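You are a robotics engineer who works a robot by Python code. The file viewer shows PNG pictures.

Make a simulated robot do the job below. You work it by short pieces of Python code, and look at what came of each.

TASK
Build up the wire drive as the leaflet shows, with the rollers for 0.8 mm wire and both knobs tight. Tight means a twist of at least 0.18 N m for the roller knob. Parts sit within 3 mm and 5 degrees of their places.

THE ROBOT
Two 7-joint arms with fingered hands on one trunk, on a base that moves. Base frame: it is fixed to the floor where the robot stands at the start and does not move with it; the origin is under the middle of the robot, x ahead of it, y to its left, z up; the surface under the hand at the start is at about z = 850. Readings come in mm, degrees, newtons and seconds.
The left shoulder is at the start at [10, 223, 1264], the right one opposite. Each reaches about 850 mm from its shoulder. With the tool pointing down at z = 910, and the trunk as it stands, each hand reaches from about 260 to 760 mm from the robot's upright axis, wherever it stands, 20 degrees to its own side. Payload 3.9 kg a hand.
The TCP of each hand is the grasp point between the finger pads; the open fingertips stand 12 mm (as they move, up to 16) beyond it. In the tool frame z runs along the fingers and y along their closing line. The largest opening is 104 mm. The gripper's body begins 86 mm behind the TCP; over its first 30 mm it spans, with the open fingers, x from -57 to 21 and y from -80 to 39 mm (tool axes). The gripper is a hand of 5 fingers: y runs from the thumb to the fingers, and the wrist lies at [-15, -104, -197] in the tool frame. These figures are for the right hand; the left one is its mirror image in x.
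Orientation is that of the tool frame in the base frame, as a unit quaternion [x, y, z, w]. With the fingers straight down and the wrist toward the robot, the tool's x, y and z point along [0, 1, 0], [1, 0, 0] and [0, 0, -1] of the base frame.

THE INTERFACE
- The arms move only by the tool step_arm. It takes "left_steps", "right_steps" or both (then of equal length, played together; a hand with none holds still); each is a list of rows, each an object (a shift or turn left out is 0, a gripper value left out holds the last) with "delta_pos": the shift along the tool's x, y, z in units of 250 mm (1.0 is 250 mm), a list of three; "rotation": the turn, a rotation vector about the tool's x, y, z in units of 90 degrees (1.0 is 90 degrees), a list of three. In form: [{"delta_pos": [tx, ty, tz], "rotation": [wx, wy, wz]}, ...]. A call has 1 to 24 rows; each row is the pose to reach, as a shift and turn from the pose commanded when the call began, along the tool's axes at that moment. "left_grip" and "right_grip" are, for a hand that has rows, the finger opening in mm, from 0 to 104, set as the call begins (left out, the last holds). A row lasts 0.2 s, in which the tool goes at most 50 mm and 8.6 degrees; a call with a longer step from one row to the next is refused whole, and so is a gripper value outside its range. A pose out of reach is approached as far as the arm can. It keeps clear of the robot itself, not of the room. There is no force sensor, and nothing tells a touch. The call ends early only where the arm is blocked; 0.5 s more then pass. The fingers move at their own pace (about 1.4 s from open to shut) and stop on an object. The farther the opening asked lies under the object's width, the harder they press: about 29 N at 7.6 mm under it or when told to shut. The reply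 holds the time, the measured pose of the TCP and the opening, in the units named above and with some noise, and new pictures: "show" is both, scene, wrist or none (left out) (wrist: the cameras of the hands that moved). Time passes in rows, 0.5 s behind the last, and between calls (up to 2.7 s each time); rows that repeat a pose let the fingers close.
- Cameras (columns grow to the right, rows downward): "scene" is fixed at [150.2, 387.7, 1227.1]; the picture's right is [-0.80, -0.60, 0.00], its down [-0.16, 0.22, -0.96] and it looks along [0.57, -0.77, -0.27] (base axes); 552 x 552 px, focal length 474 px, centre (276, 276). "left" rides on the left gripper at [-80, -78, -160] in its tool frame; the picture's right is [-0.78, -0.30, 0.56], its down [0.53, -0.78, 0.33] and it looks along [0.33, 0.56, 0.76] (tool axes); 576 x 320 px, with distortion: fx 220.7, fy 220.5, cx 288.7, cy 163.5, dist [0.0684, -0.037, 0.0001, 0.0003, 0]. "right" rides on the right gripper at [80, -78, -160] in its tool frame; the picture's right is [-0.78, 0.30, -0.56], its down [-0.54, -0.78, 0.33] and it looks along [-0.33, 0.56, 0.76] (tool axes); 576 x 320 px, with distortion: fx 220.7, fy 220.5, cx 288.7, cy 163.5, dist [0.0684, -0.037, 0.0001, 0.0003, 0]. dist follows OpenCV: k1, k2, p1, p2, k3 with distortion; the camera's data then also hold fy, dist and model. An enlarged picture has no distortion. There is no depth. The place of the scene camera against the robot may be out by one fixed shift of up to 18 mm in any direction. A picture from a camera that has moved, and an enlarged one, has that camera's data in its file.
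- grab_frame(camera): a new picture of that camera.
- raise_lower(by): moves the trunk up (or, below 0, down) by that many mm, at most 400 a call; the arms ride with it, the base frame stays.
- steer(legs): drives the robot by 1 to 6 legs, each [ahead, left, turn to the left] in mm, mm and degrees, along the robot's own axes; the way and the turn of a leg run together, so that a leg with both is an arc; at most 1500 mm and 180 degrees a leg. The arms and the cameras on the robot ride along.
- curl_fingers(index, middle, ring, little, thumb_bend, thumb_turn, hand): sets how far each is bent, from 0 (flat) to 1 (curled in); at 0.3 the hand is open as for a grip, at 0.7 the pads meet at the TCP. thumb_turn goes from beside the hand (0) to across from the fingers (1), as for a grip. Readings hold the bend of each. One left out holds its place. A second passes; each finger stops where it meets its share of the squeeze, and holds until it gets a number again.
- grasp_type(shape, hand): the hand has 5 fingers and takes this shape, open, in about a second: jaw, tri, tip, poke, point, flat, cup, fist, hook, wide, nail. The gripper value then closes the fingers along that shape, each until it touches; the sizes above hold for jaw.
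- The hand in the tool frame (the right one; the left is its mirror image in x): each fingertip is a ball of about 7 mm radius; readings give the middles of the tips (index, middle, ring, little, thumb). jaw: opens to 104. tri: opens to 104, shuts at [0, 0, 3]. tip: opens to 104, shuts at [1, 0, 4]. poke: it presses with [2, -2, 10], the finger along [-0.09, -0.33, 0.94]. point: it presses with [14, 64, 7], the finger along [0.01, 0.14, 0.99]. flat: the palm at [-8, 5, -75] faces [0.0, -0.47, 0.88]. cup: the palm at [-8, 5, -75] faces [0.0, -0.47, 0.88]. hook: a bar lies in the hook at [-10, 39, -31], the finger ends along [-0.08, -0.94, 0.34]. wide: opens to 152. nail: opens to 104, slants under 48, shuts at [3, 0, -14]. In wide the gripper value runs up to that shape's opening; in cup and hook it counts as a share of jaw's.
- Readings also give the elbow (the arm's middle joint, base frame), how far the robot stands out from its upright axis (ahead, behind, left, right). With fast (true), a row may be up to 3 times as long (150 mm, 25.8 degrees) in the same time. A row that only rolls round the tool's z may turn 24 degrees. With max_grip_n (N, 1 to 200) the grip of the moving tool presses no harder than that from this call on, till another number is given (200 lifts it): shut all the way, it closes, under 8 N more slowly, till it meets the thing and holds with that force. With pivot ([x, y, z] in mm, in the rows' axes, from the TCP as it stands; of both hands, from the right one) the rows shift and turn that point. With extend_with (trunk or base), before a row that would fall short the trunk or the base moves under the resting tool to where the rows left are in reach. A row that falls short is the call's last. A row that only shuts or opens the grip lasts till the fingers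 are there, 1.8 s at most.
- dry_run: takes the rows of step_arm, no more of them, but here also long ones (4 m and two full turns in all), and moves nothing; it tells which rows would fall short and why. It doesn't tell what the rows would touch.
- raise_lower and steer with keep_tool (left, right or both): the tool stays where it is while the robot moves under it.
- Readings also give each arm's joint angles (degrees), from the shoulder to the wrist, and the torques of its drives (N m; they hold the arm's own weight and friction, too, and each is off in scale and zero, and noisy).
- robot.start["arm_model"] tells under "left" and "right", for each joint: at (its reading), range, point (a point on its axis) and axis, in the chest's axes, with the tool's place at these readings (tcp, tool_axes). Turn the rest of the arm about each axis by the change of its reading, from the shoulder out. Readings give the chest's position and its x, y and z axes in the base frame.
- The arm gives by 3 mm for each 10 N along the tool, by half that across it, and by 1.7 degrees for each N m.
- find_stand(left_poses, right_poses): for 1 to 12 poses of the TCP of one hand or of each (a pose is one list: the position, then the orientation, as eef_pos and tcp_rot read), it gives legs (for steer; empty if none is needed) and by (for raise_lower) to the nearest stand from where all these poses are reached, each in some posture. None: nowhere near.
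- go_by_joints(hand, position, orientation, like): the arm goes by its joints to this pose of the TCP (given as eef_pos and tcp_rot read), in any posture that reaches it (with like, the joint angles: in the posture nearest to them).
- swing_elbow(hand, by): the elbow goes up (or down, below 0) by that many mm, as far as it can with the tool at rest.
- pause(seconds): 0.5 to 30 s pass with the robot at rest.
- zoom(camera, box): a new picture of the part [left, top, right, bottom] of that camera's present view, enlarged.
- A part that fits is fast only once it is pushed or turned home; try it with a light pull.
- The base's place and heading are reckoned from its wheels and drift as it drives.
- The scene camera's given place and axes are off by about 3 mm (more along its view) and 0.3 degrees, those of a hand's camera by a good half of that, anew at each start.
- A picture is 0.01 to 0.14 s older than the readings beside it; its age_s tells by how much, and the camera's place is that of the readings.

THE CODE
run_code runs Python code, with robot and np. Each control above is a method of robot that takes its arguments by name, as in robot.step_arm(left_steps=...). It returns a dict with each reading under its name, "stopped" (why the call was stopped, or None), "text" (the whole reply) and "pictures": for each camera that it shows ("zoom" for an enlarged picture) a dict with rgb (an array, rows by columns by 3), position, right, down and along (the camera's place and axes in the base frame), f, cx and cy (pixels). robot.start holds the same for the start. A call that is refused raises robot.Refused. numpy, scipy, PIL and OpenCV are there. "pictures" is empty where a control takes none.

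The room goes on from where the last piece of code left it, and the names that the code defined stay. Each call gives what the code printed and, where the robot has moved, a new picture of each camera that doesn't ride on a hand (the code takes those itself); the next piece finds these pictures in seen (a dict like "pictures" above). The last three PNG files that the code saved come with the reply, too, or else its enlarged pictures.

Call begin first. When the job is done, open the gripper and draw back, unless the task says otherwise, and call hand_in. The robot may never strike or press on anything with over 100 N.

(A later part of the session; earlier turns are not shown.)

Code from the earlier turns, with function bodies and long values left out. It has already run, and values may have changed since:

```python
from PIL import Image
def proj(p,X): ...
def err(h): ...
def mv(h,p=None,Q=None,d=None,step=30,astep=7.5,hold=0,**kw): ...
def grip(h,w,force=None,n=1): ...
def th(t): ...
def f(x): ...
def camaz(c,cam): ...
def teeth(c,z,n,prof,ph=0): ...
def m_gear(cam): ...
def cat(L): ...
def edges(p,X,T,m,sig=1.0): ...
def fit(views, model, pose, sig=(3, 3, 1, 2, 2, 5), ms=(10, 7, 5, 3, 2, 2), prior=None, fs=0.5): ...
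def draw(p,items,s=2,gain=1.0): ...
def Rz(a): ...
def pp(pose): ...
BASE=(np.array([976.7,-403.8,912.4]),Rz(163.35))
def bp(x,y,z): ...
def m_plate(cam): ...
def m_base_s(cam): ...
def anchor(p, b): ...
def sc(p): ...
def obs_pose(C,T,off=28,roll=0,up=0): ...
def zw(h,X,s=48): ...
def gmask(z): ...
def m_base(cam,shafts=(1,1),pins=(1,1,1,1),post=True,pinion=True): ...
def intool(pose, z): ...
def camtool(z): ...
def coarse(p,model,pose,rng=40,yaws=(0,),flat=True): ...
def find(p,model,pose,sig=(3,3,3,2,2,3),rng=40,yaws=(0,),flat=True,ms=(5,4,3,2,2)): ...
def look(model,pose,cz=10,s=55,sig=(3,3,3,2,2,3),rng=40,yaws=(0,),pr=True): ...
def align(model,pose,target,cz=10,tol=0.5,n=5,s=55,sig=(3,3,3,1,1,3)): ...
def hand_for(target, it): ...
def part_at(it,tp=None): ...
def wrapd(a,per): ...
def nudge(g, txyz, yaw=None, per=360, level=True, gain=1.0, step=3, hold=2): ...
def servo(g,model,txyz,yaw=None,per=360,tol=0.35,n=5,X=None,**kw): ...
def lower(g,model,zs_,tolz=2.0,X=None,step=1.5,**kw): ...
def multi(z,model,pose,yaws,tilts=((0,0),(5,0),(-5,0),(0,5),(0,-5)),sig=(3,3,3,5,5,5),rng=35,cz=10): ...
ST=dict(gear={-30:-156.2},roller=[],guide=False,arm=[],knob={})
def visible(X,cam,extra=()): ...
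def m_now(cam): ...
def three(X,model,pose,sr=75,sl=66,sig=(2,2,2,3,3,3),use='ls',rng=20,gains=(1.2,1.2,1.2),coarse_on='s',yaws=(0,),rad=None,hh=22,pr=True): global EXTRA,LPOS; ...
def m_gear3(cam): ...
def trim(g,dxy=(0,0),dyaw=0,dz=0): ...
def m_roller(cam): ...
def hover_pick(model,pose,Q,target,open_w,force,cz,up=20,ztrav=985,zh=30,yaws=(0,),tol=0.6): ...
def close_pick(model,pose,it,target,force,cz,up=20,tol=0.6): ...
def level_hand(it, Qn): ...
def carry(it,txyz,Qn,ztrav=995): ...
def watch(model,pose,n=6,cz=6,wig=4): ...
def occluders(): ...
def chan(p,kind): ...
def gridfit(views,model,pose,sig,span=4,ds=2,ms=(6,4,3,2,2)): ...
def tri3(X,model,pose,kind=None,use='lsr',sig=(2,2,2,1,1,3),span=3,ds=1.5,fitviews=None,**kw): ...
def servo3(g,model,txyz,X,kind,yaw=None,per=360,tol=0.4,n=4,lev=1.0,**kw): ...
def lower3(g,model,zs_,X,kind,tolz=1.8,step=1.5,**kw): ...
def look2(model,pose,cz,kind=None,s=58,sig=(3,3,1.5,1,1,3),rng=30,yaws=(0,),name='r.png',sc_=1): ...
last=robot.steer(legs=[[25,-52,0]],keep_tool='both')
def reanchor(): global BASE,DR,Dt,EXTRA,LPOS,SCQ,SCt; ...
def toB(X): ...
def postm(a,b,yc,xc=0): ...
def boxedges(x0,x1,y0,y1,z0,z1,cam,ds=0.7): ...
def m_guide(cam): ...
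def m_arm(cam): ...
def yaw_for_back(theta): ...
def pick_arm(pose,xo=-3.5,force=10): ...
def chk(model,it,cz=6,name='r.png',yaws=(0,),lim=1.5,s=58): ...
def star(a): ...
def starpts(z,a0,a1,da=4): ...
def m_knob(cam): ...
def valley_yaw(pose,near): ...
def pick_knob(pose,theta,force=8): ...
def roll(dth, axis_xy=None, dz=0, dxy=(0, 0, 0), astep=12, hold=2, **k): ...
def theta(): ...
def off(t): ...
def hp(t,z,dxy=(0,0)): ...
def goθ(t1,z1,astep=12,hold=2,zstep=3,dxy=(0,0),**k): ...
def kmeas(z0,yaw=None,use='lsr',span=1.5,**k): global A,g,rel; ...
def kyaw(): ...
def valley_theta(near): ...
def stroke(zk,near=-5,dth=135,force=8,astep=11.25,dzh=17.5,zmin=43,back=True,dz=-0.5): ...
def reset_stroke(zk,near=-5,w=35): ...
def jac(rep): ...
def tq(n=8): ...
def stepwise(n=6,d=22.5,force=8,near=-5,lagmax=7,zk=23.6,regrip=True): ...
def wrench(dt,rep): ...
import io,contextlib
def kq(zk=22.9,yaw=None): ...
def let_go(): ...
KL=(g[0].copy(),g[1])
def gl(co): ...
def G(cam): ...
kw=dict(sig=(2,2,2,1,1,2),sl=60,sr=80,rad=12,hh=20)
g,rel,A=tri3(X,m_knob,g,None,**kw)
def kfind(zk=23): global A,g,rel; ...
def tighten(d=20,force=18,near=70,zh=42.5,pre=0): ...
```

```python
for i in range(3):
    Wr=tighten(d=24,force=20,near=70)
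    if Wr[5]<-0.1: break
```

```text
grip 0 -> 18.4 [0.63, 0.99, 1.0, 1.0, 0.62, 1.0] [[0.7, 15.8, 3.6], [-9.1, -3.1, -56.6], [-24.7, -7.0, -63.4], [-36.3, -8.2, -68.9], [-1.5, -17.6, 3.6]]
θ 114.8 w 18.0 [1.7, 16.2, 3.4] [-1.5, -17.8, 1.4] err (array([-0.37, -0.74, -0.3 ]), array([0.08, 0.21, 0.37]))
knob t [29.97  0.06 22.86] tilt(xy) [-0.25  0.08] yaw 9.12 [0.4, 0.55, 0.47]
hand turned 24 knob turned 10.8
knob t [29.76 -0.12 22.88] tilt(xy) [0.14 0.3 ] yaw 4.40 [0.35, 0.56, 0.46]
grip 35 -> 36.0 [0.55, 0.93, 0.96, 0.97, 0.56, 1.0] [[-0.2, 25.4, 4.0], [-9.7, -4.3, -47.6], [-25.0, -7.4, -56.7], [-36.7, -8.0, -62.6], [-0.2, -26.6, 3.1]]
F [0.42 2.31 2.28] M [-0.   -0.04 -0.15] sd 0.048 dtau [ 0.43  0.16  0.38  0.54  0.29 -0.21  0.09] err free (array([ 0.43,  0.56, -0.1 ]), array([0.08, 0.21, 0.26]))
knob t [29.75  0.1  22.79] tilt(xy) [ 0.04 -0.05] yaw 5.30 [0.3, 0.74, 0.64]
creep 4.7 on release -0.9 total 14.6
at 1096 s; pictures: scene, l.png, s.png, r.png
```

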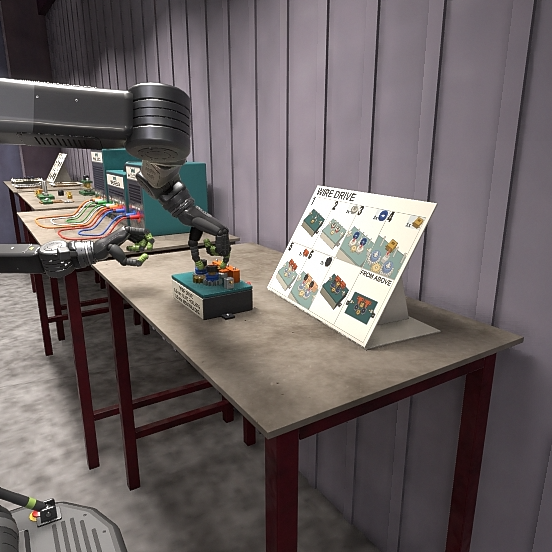

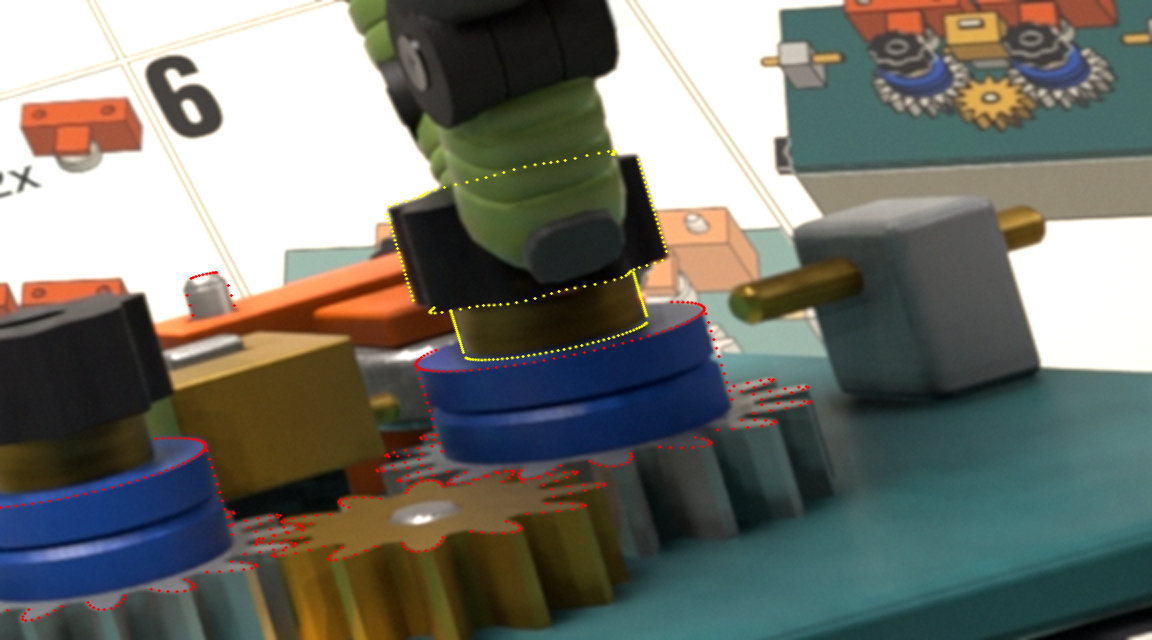

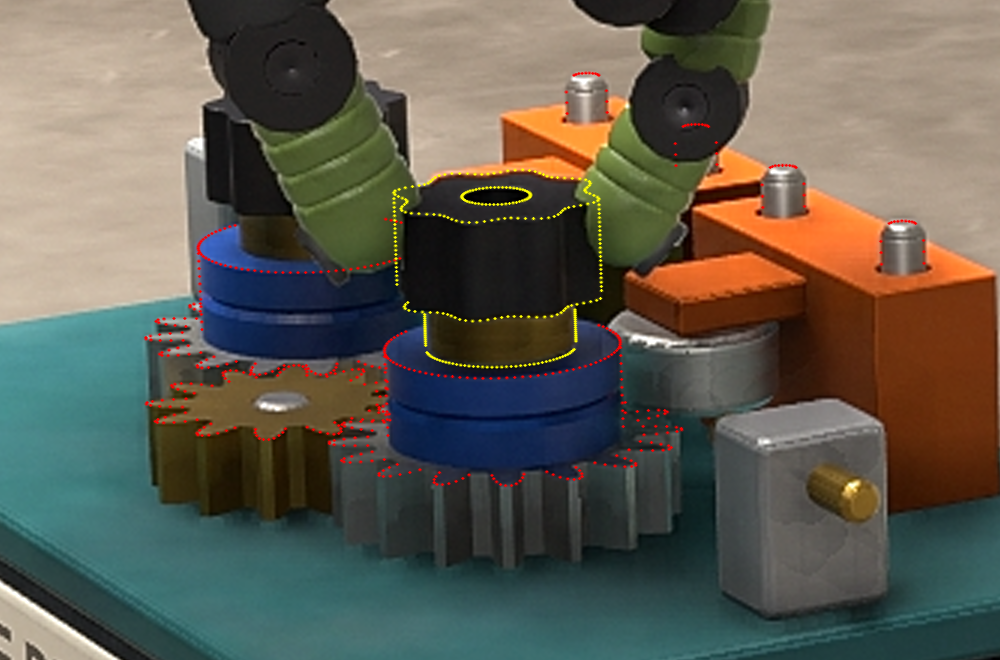

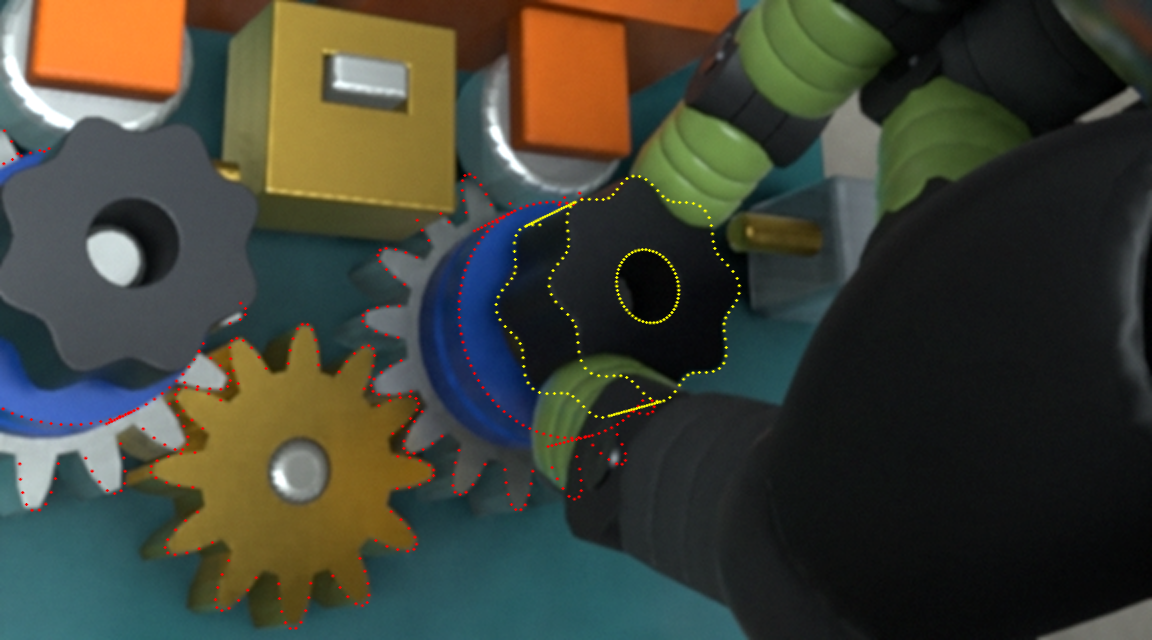

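```python
Wr=tighten(d=26,force=25,near=65,zh=42)
```

```text
grip 0 -> 17.7 [0.63, 1.0, 1.0, 1.0, 0.61, 1.0] [[-0.1, 16.4, 3.7], [-7.6, -3.1, -57.9], [-24.8, -6.1, -63.9], [-36.1, -6.0, -70.2], [0.3, -17.8, 2.6]]
θ 86.4 w 16.3 [0.7, 16.0, 3.8] [-5.4, -17.3, 1.9] err (array([ 1.66, -0.67,  0.2 ]), array([0.03, 0.23, 0.51]))
knob t [29.8  -0.21 22.86] tilt(xy) [0.01 0.28] yaw 4.13 [0.3, 0.5, 0.55]
hand turned 26 knob turned 1.2
knob t [29.85 -0.18 22.87] tilt(xy) [-0.06  0.3 ] yaw 2.71 [0.31, 0.55, 0.62]
grip 35 -> 34.2 [0.55, 0.93, 0.95, 0.96, 0.56, 1.0] [[-0.4, 25.8, 4.8], [-9.2, -4.2, -47.0], [-25.1, -7.1, -56.0], [-36.5, -9.7, -61.6], [-0.1, -25.5, 3.7]]
F [0.01 2.45 0.07] M [ 0.01 -0.03 -0.25] sd 0.046 dtau [-0.62  0.36 -0.59  0.42  0.49 -0.25  0.17] err free (array([-0.24, -1.67, -0.1 ]), array([0.25, 0.2 , 0.29]))
knob t [29.88 -0.11 22.79] tilt(xy) [-0.1   0.08] yaw 48.91 [0.27, 0.72, 0.71]
creep 1.4 on release -1.2 total 1.4
at 1112 s; pictures: scene, l.png, s.png, r.png
```

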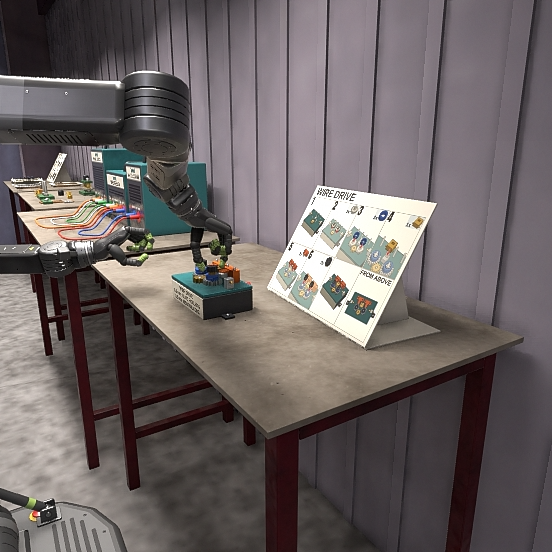

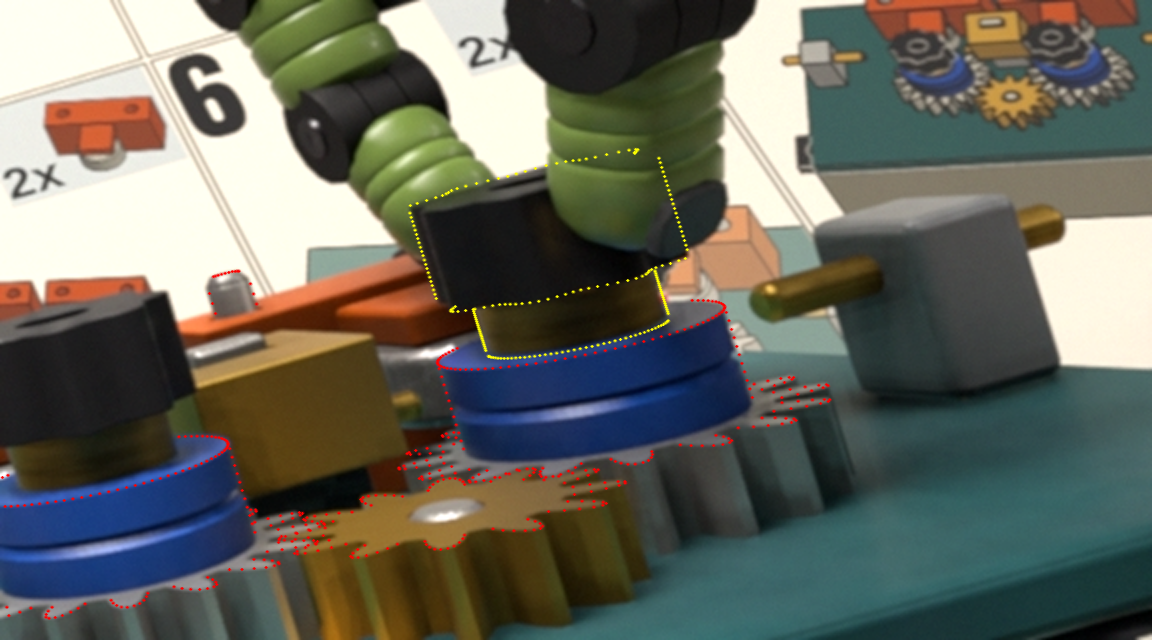

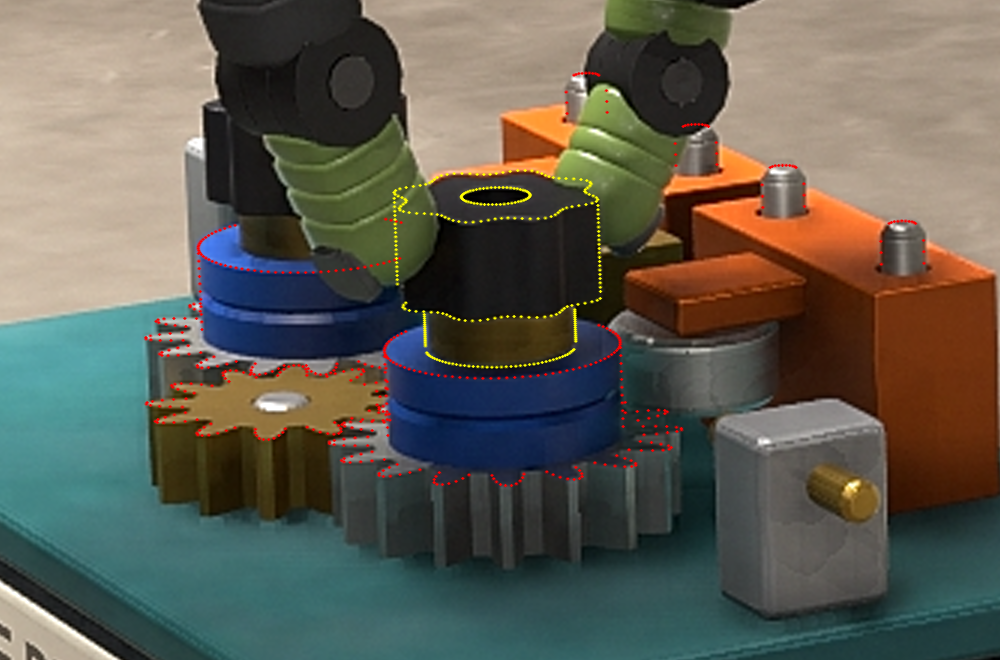

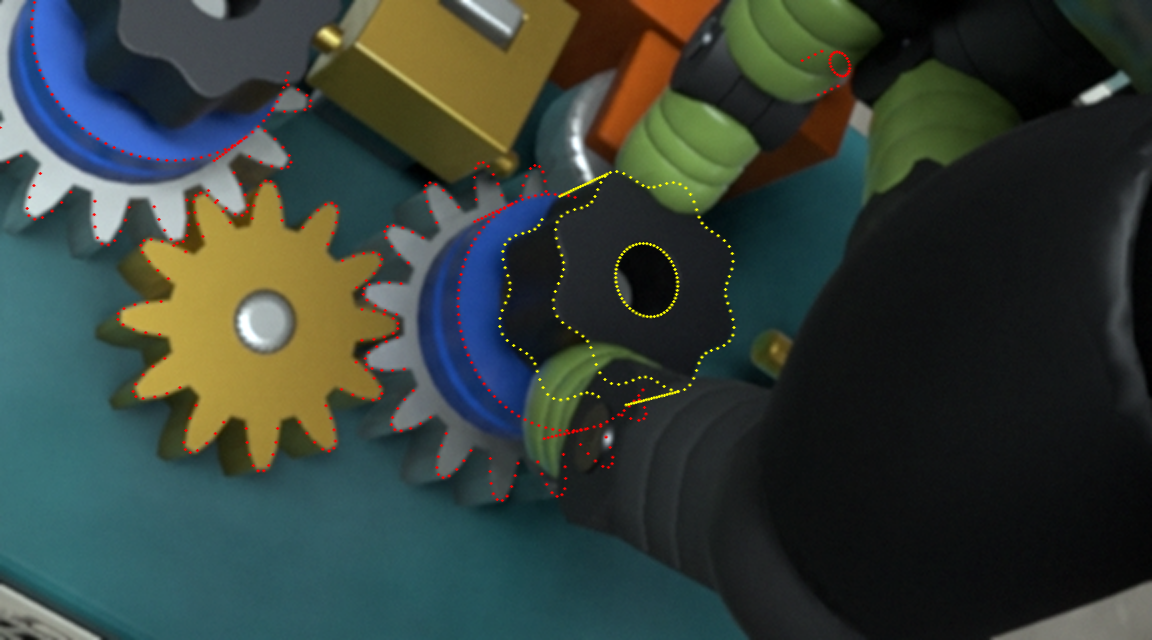

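```python
Wr=tighten(d=34,force=32,near=65,zh=41.5)
```

```text
grip 0 -> 17.6 [0.64, 1.0, 1.0, 1.0, 0.62, 1.0] [[0.0, 14.8, 1.9], [-8.9, -2.1, -57.3], [-24.2, -6.6, -64.2], [-35.3, -8.1, -68.9], [-1.2, -17.7, 1.5]]
θ 95.8 w 16.7 [1.5, 14.0, 3.5] [-5.9, -17.2, 1.7] err (array([ 0.81, -2.13, -0.4 ]), array([-0.16, -0.2 ,  0.87]))
knob t [29.91 -0.22 22.88] tilt(xy) [-0.13  0.34] yaw 1.94 [0.33, 0.5, 0.58]
hand turned 34 knob turned 2.0
knob t [29.91 -0.26 22.89] tilt(xy) [-0.1   0.32] yaw -1.66 [0.34, 0.53, 0.6]
grip 35 -> 36.7 [0.56, 0.93, 0.96, 0.97, 0.55, 1.0] [[0.5, 24.9, 3.4], [-9.5, -3.7, -46.6], [-25.2, -6.4, -57.2], [-36.5, -7.6, -63.2], [0.6, -25.3, 2.1]]
F [0.14 2.53 1.77] M [ 0.    0.01 -0.37] sd 0.047 dtau [ 0.03  0.3   0.16  0.32  0.38 -0.36  0.24] err free (array([ 0.61, -1.23,  0.8 ]), array([ 0.2 , -0.16,  0.17]))
knob t [29.95 -0.13 22.79] tilt(xy) [-0.22  0.12] yaw 45.05 [0.27, 0.64, 0.71]
creep 3.6 on release -1.7 total 3.9
at 1127 s; pictures: scene, l.png, s.png, r.png
```

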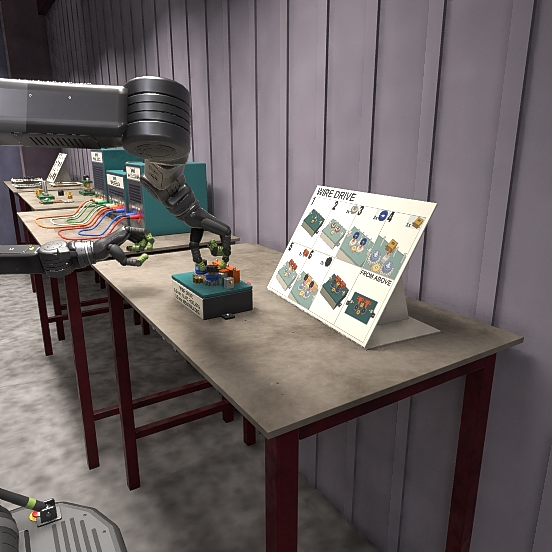

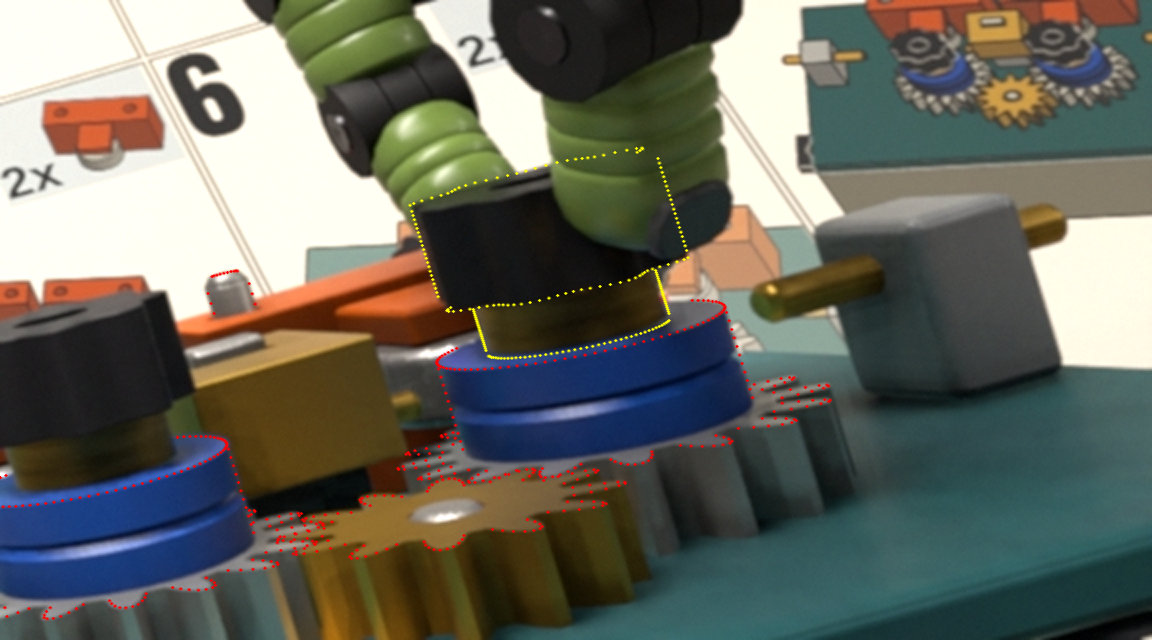

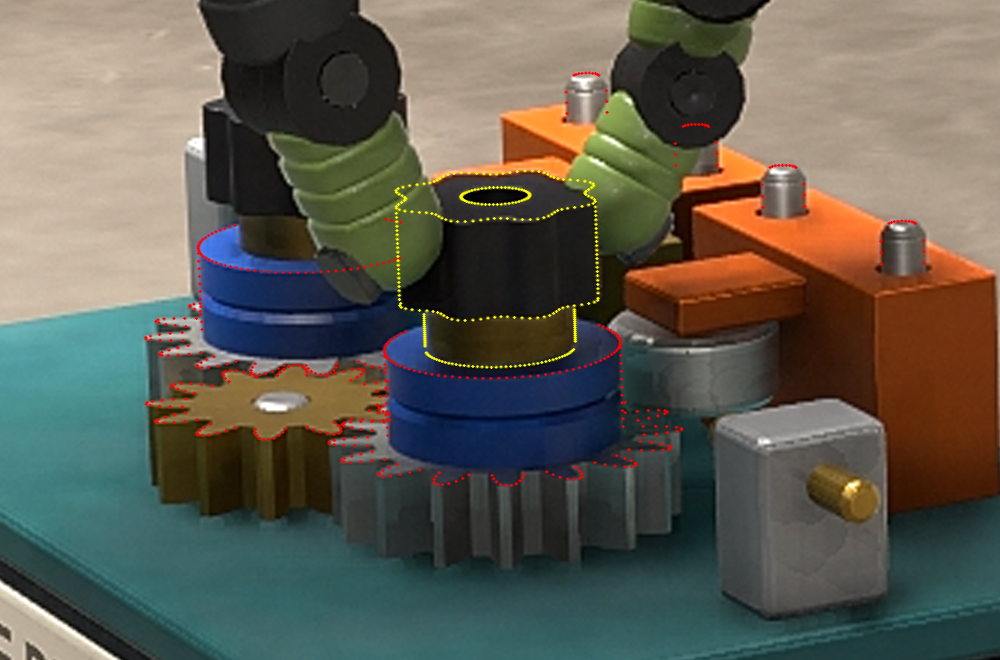

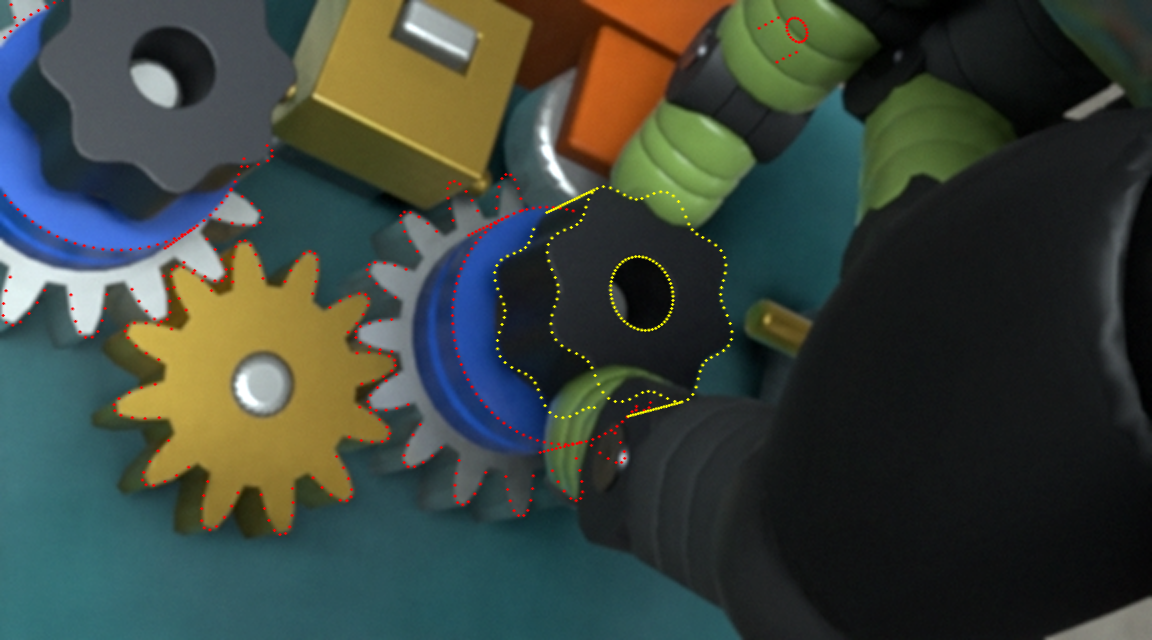

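```python
def hold_test(d=33,force=32,near=65,zh=41.5,n=4):
    y0=kyaw(); t0=valley_theta(near)
    goθ(t0,zh,astep=12,hold=2); grip('right',0,force=force,n=4)
    goθ(t0+d,zh,astep=4,hold=2); Ms=[]; ys=[]; ae=[]
    for i in range(n):
        with contextlib.redirect_stdout(io.StringIO()): ys.append(wrapd(y0-kfind(22.85),45))
        m1,s,r=tq(6); Ms.append(m1); ae.append(err('right')[1][2])
    with contextlib.redirect_stdout(io.StringIO()): ys.append(wrapd(y0-kfind(22.85),45))
    print('θ',round(theta(),1),last['right_fingertips'][0],last['right_fingertips'][4])
    for f in 'lsr': Image.open(f+'.png').save('t'+f+'.png')
    grip('right',35,n=2); m0,s,r=tq(8)
    print('turned',np.round(ys,1),'twist',[round(wrench(m-m0,r)[0][5],2) for m in Ms],'F',wrench(Ms[-1]-m0,r)[0][:3],'arm give',np.round(np.array(ae)-err('right')[1][2],2))
    y3=kfind(22.85); print('total',round(wrapd(y0-y3,45),1))
    for f in 'lsr': Image.open('t'+f+'.png').save(f+'.png')
hold_test()
```

```text
grip 0 -> 18.1 [0.63, 1.0, 1.0, 1.0, 0.62, 1.0] [[0.0, 15.1, 4.5], [-7.8, -3.5, -58.8], [-25.2, -6.1, -64.3], [-35.4, -7.0, -70.5], [-1.4, -17.6, 3.1]]
θ 98.6 [1.6, 15.5, 3.7] [-5.6, -17.4, 2.0]
grip 35 -> 37.4 [0.55, 0.93, 0.96, 0.97, 0.55, 1.0] [[-0.7, 24.4, 3.6], [-9.1, -4.0, -47.9], [-25.1, -6.5, -56.8], [-36.4, -8.0, -62.3], [-1.2, -25.9, 2.4]]
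turned [0.9 2.3 2.1 2.4 3.2] twist [np.float64(-0.3), np.float64(-0.4), np.float64(-0.38), np.float64(-0.38)] F [-0.11  2.66 -0.21] arm give [0.34 0.34 0.34 0.34]
knob t [30.01 -0.05 22.8 ] tilt(xy) [-0.28 -0.  ] yaw -0.92 [0.23, 0.68, 0.75]
total 1.0
at 1151 s; pictures: scene, l.png, s.png, r.png
```

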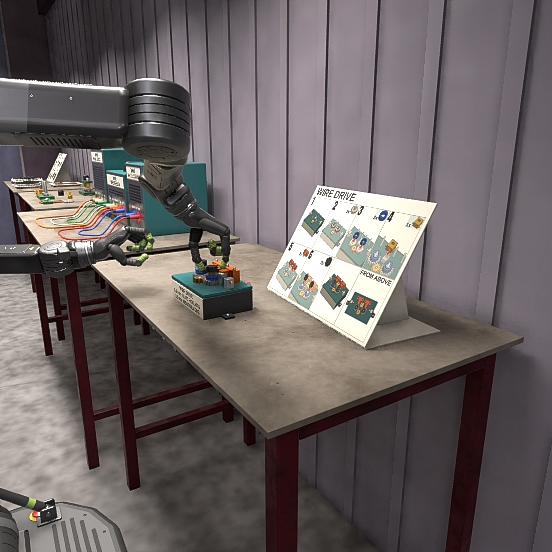

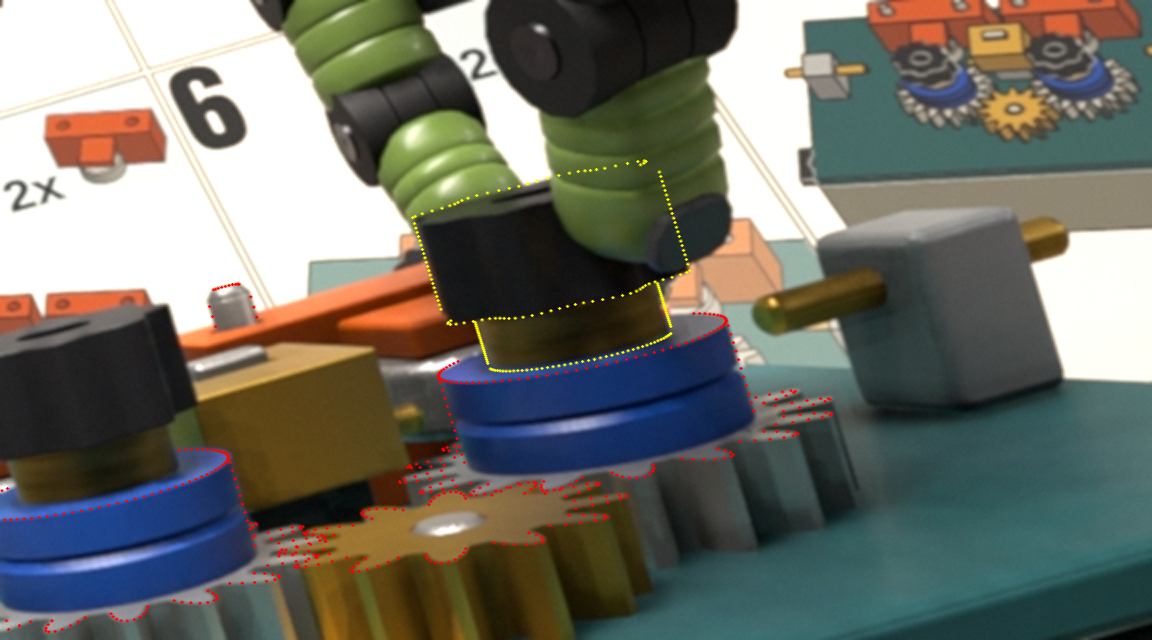

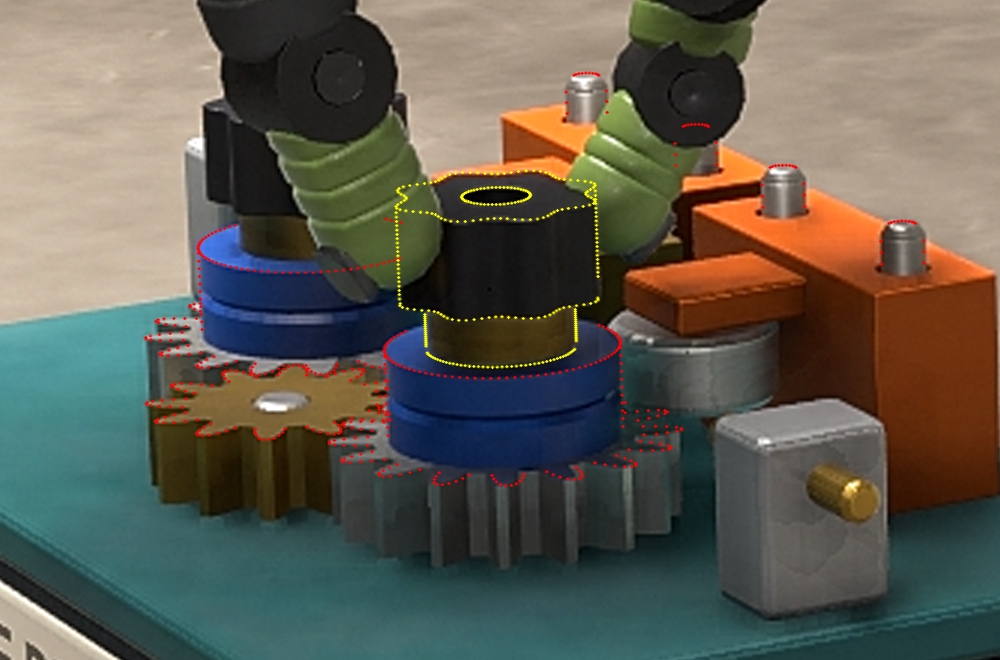

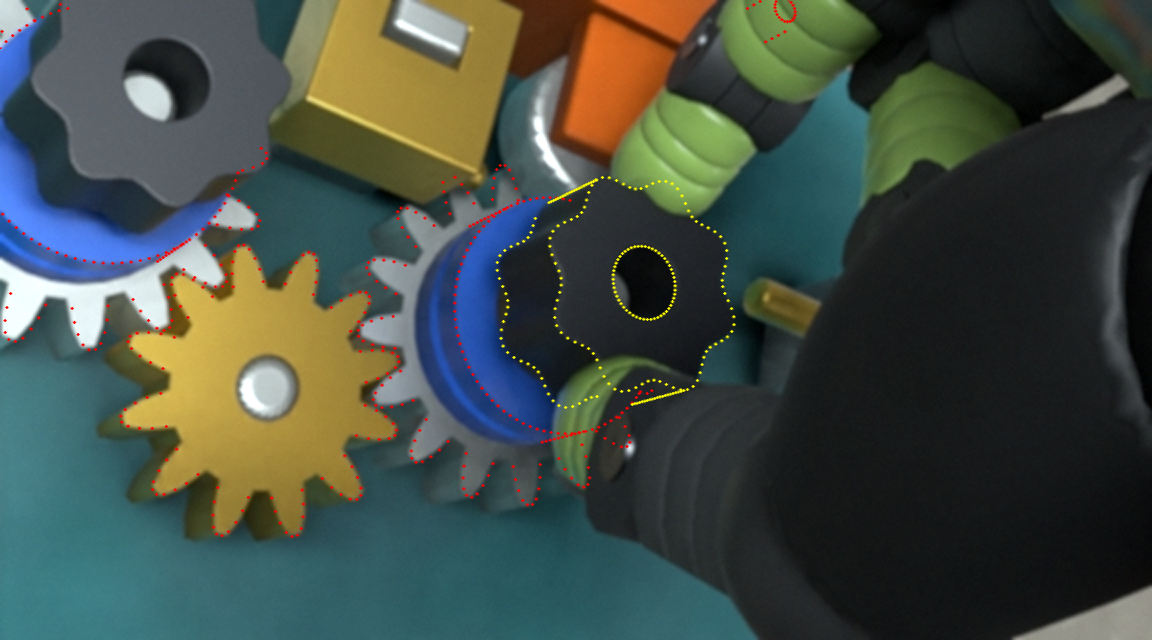

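```python
ST['knob'][30]=22.8; KR=(g[0].copy(),g[1])
goθ(theta(),70,zstep=5,hold=1)
SX=-30
kw['sl']=66
g=KL; rel=(toB(g[0]),BASE[1].inv()*g[1])
t0=valley_theta(80)
mv('right',hp(t0,70)[0],th(t0),step=10,hold=2)
goθ(t0,56,zstep=4)
print(kfind(22.8),valley_theta(80),theta())
goθ(valley_theta(80),44,zstep=3)
kfind(22.8)
z_,gg,it_=look(m_knob,g,14,s=55,sig=(3,3,1,.5,.5,3))
```

```text
right t 1154.4 pos [1004.9 -411.7  981.9] yaw -102.6 err [ 0.63  0.57 -0.5 ] aerr [0.47 0.06 0.28] w 37.4
knob t [-29.83  -0.11  22.73] tilt(xy) [-0.33  0.01] yaw -19.61 [0.37, 0.73, 0.7]
-19.61378185937754 85.31378185937754 85.93306070616836
knob t [-29.75  -0.02  22.76] tilt(xy) [-0.54 -0.16] yaw 25.04 [0.19, 0.73, 0.75]
   t [1002.92 -411.57  934.6 ] tilt(xy) [ 0.66 -0.13] yaw -172.22 [0.75] in tool [ 0.16 -0.55 20.9 ]
at 1157 s; pictures: scene, l.png, s.png, r.png
```

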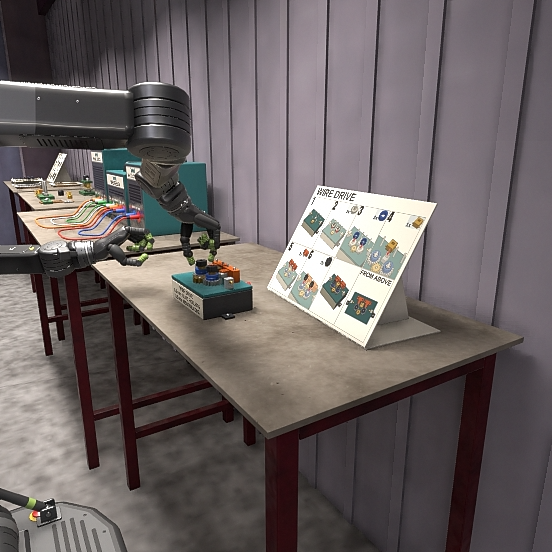

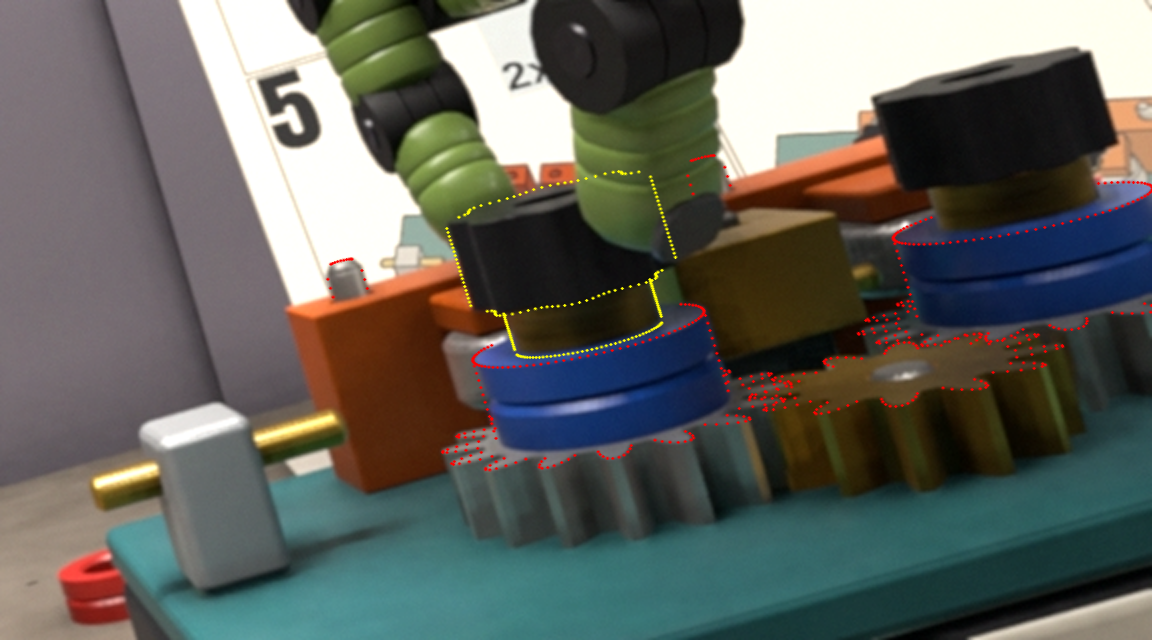

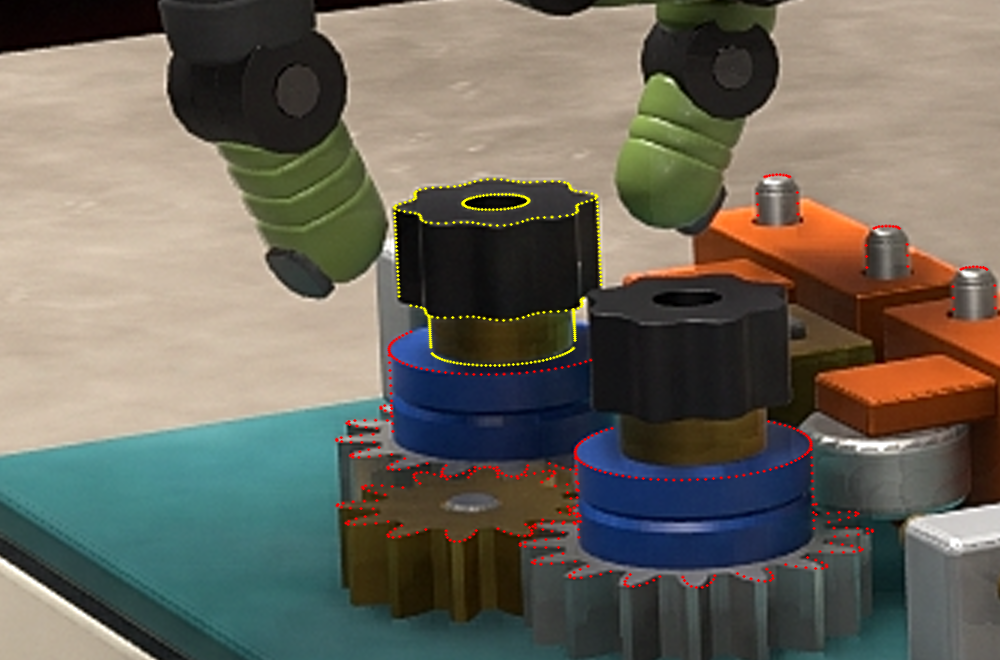

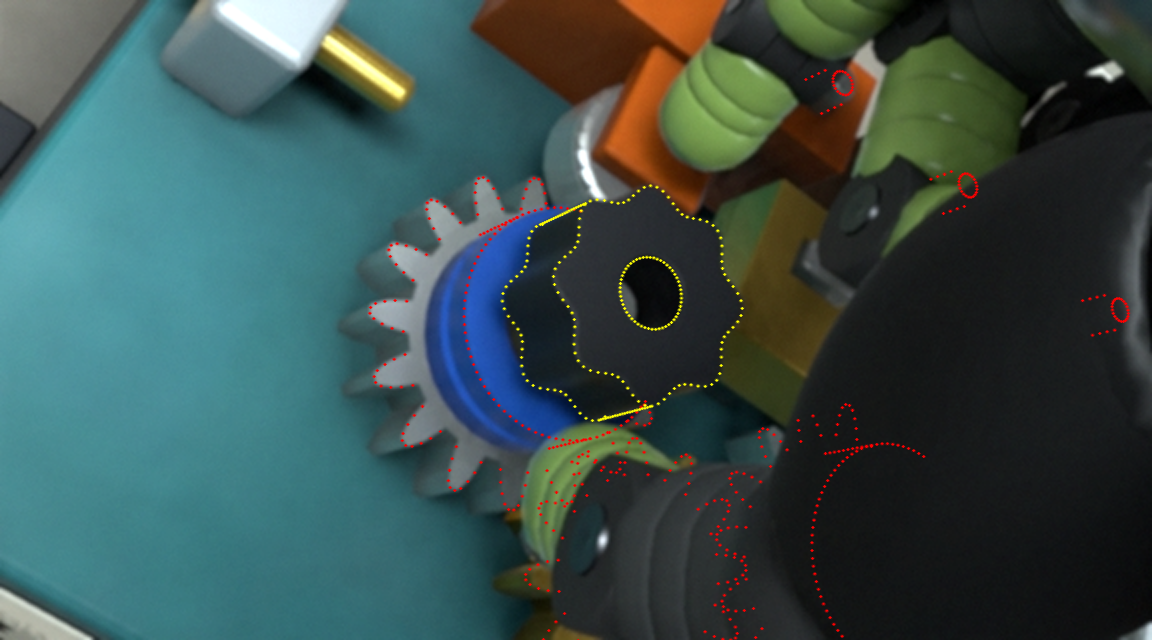

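```python
hold_test(near=80)
```

```text
grip 0 -> 15.4 [0.63, 0.99, 1.0, 1.0, 0.62, 1.0] [[0.1, 14.9, 4.0], [-8.9, -3.7, -56.1], [-25.3, -7.3, -62.0], [-35.5, -6.7, -69.0], [-0.1, -16.8, 3.4]]
θ 118.7 [1.3, 15.7, 4.0] [-3.2, -15.7, 1.8]
grip 35 -> 34.6 [0.55, 0.93, 0.95, 0.96, 0.57, 1.0] [[0.4, 25.1, 3.6], [-9.3, -3.9, -46.6], [-24.2, -6.9, -55.0], [-35.6, -8.4, -61.4], [-0.2, -25.7, 3.2]]
turned [  1.5   2.1 -15.5 -19.5 -19.6] twist [np.float64(-0.27), np.float64(-0.08), np.float64(-0.01), np.float64(0.03)] F [18.17  5.02  0.18] arm give [0.41 0.41 0.41 0.41]
knob t [-29.78   0.08  22.8 ] tilt(xy) [-0.27 -0.14] yaw 28.66 [0.29, 0.69, 0.72]
total -3.6
at 1180 s; pictures: scene, l.png, s.png, r.png
```

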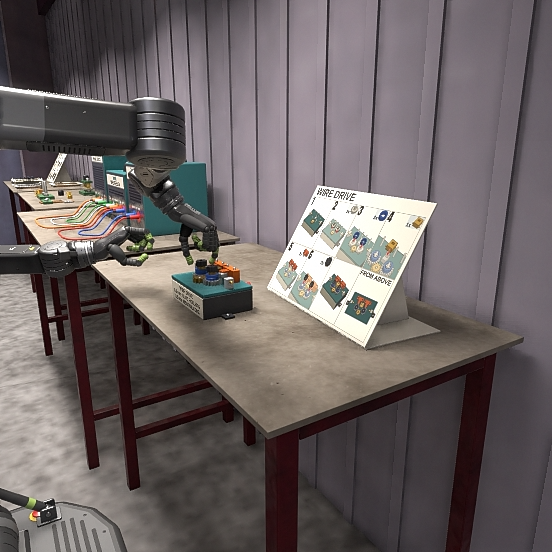

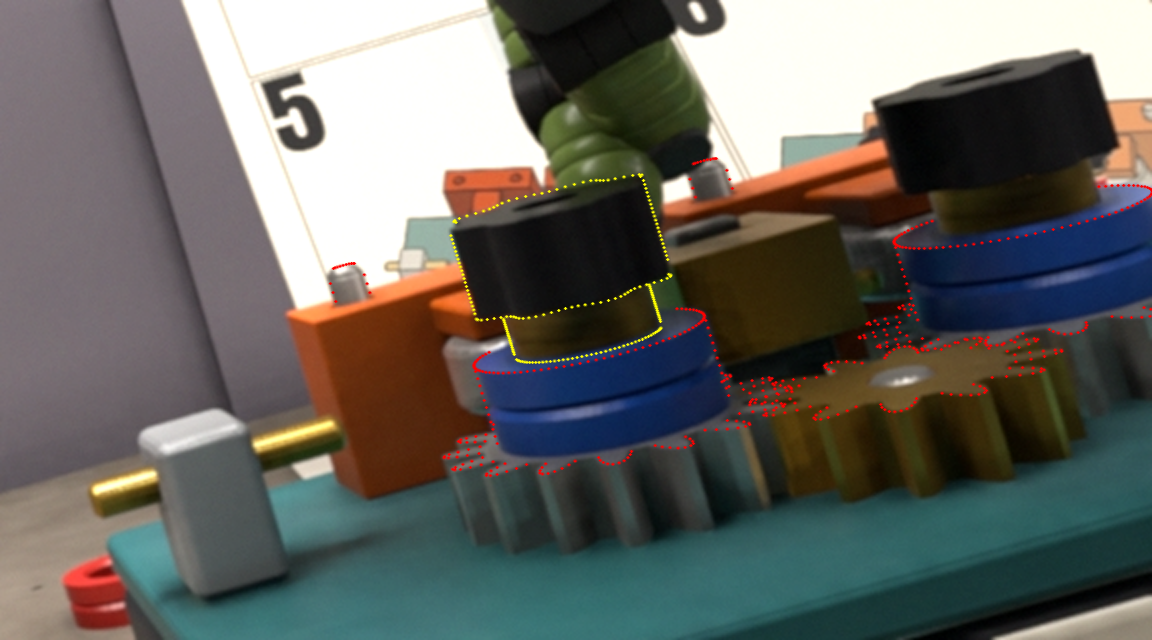

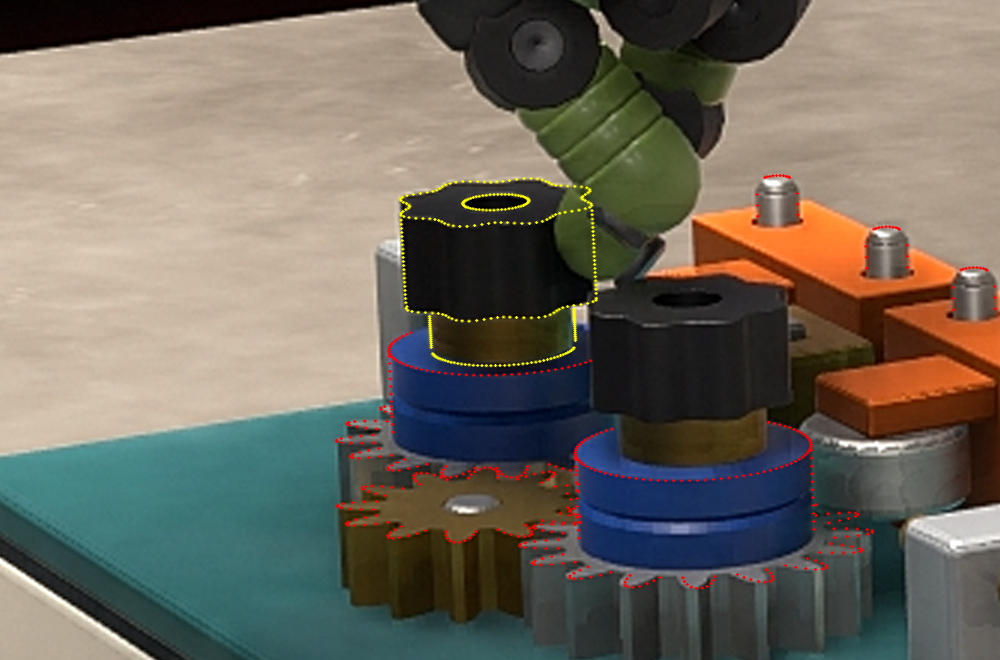

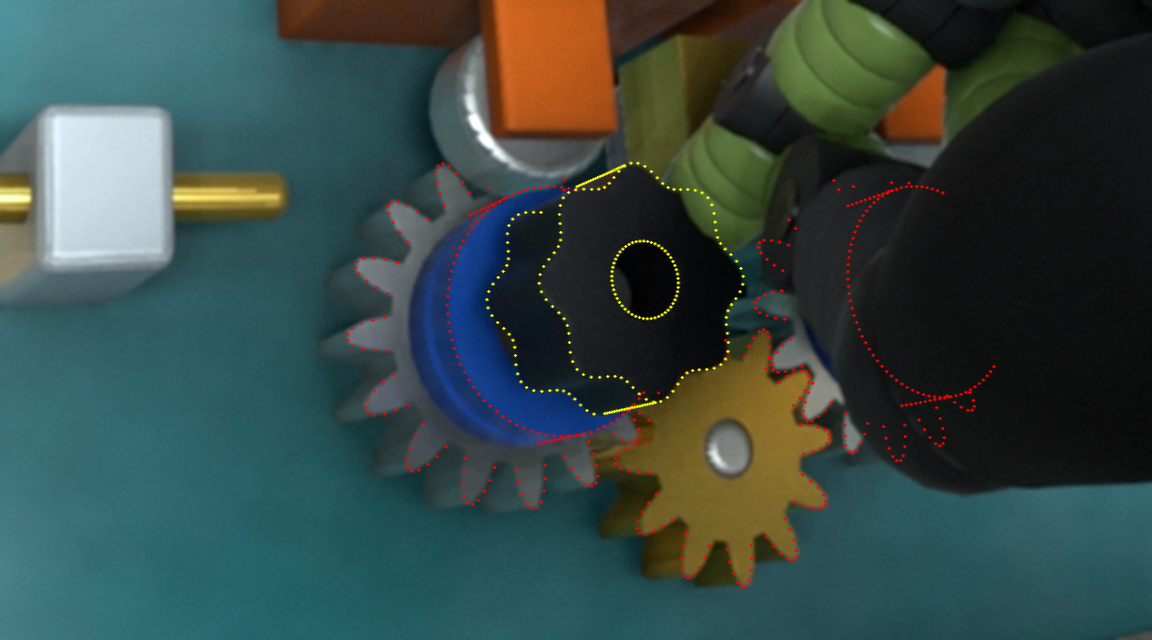

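```python
goθ(theta(),58,zstep=3,hold=1)
goθ(95,58)
print('left',kfind(22.8))
SX=30; kw['sl']=60; gl_=g
_,_,A=three(bp(30,0,25),None,(bp(30,0,22.8),BASE[1]),pr=False,use='ls',**kw)
gg,inf=fit(list(A.values()),m_knob,KR,sig=(.4,.4,1,.3,.3,4),ms=(6,4,3,2,2)); print('right',pp((toB(gg[0]),BASE[1].inv()*gg[1])),inf['inl'])
X=bp(0,0,25); im=draw(A['s'],[(m_now,BASE),(m_knob,gg),(m_knob,gl_)],3,gain=1.2); u,v=(proj(A['s'],bp(30,0,25))*3).astype(int); Image.fromarray(im[max(0,v-330):v+330,max(0,u-500):u+500]).save('s.png')
SX=-30; kw['sl']=66
```

```text
knob t [-29.92  -0.11  22.69] tilt(xy) [-0.32 -0.12] yaw 27.39 [0.38, 0.7, 0.66]
left 27.391012825036384
right t [30.06 -0.06 22.82] tilt(xy) [0.04 0.21] yaw -3.35 [0.54, 0.65]
at 1183 s; pictures: scene, r.png, l.png, s.png
```

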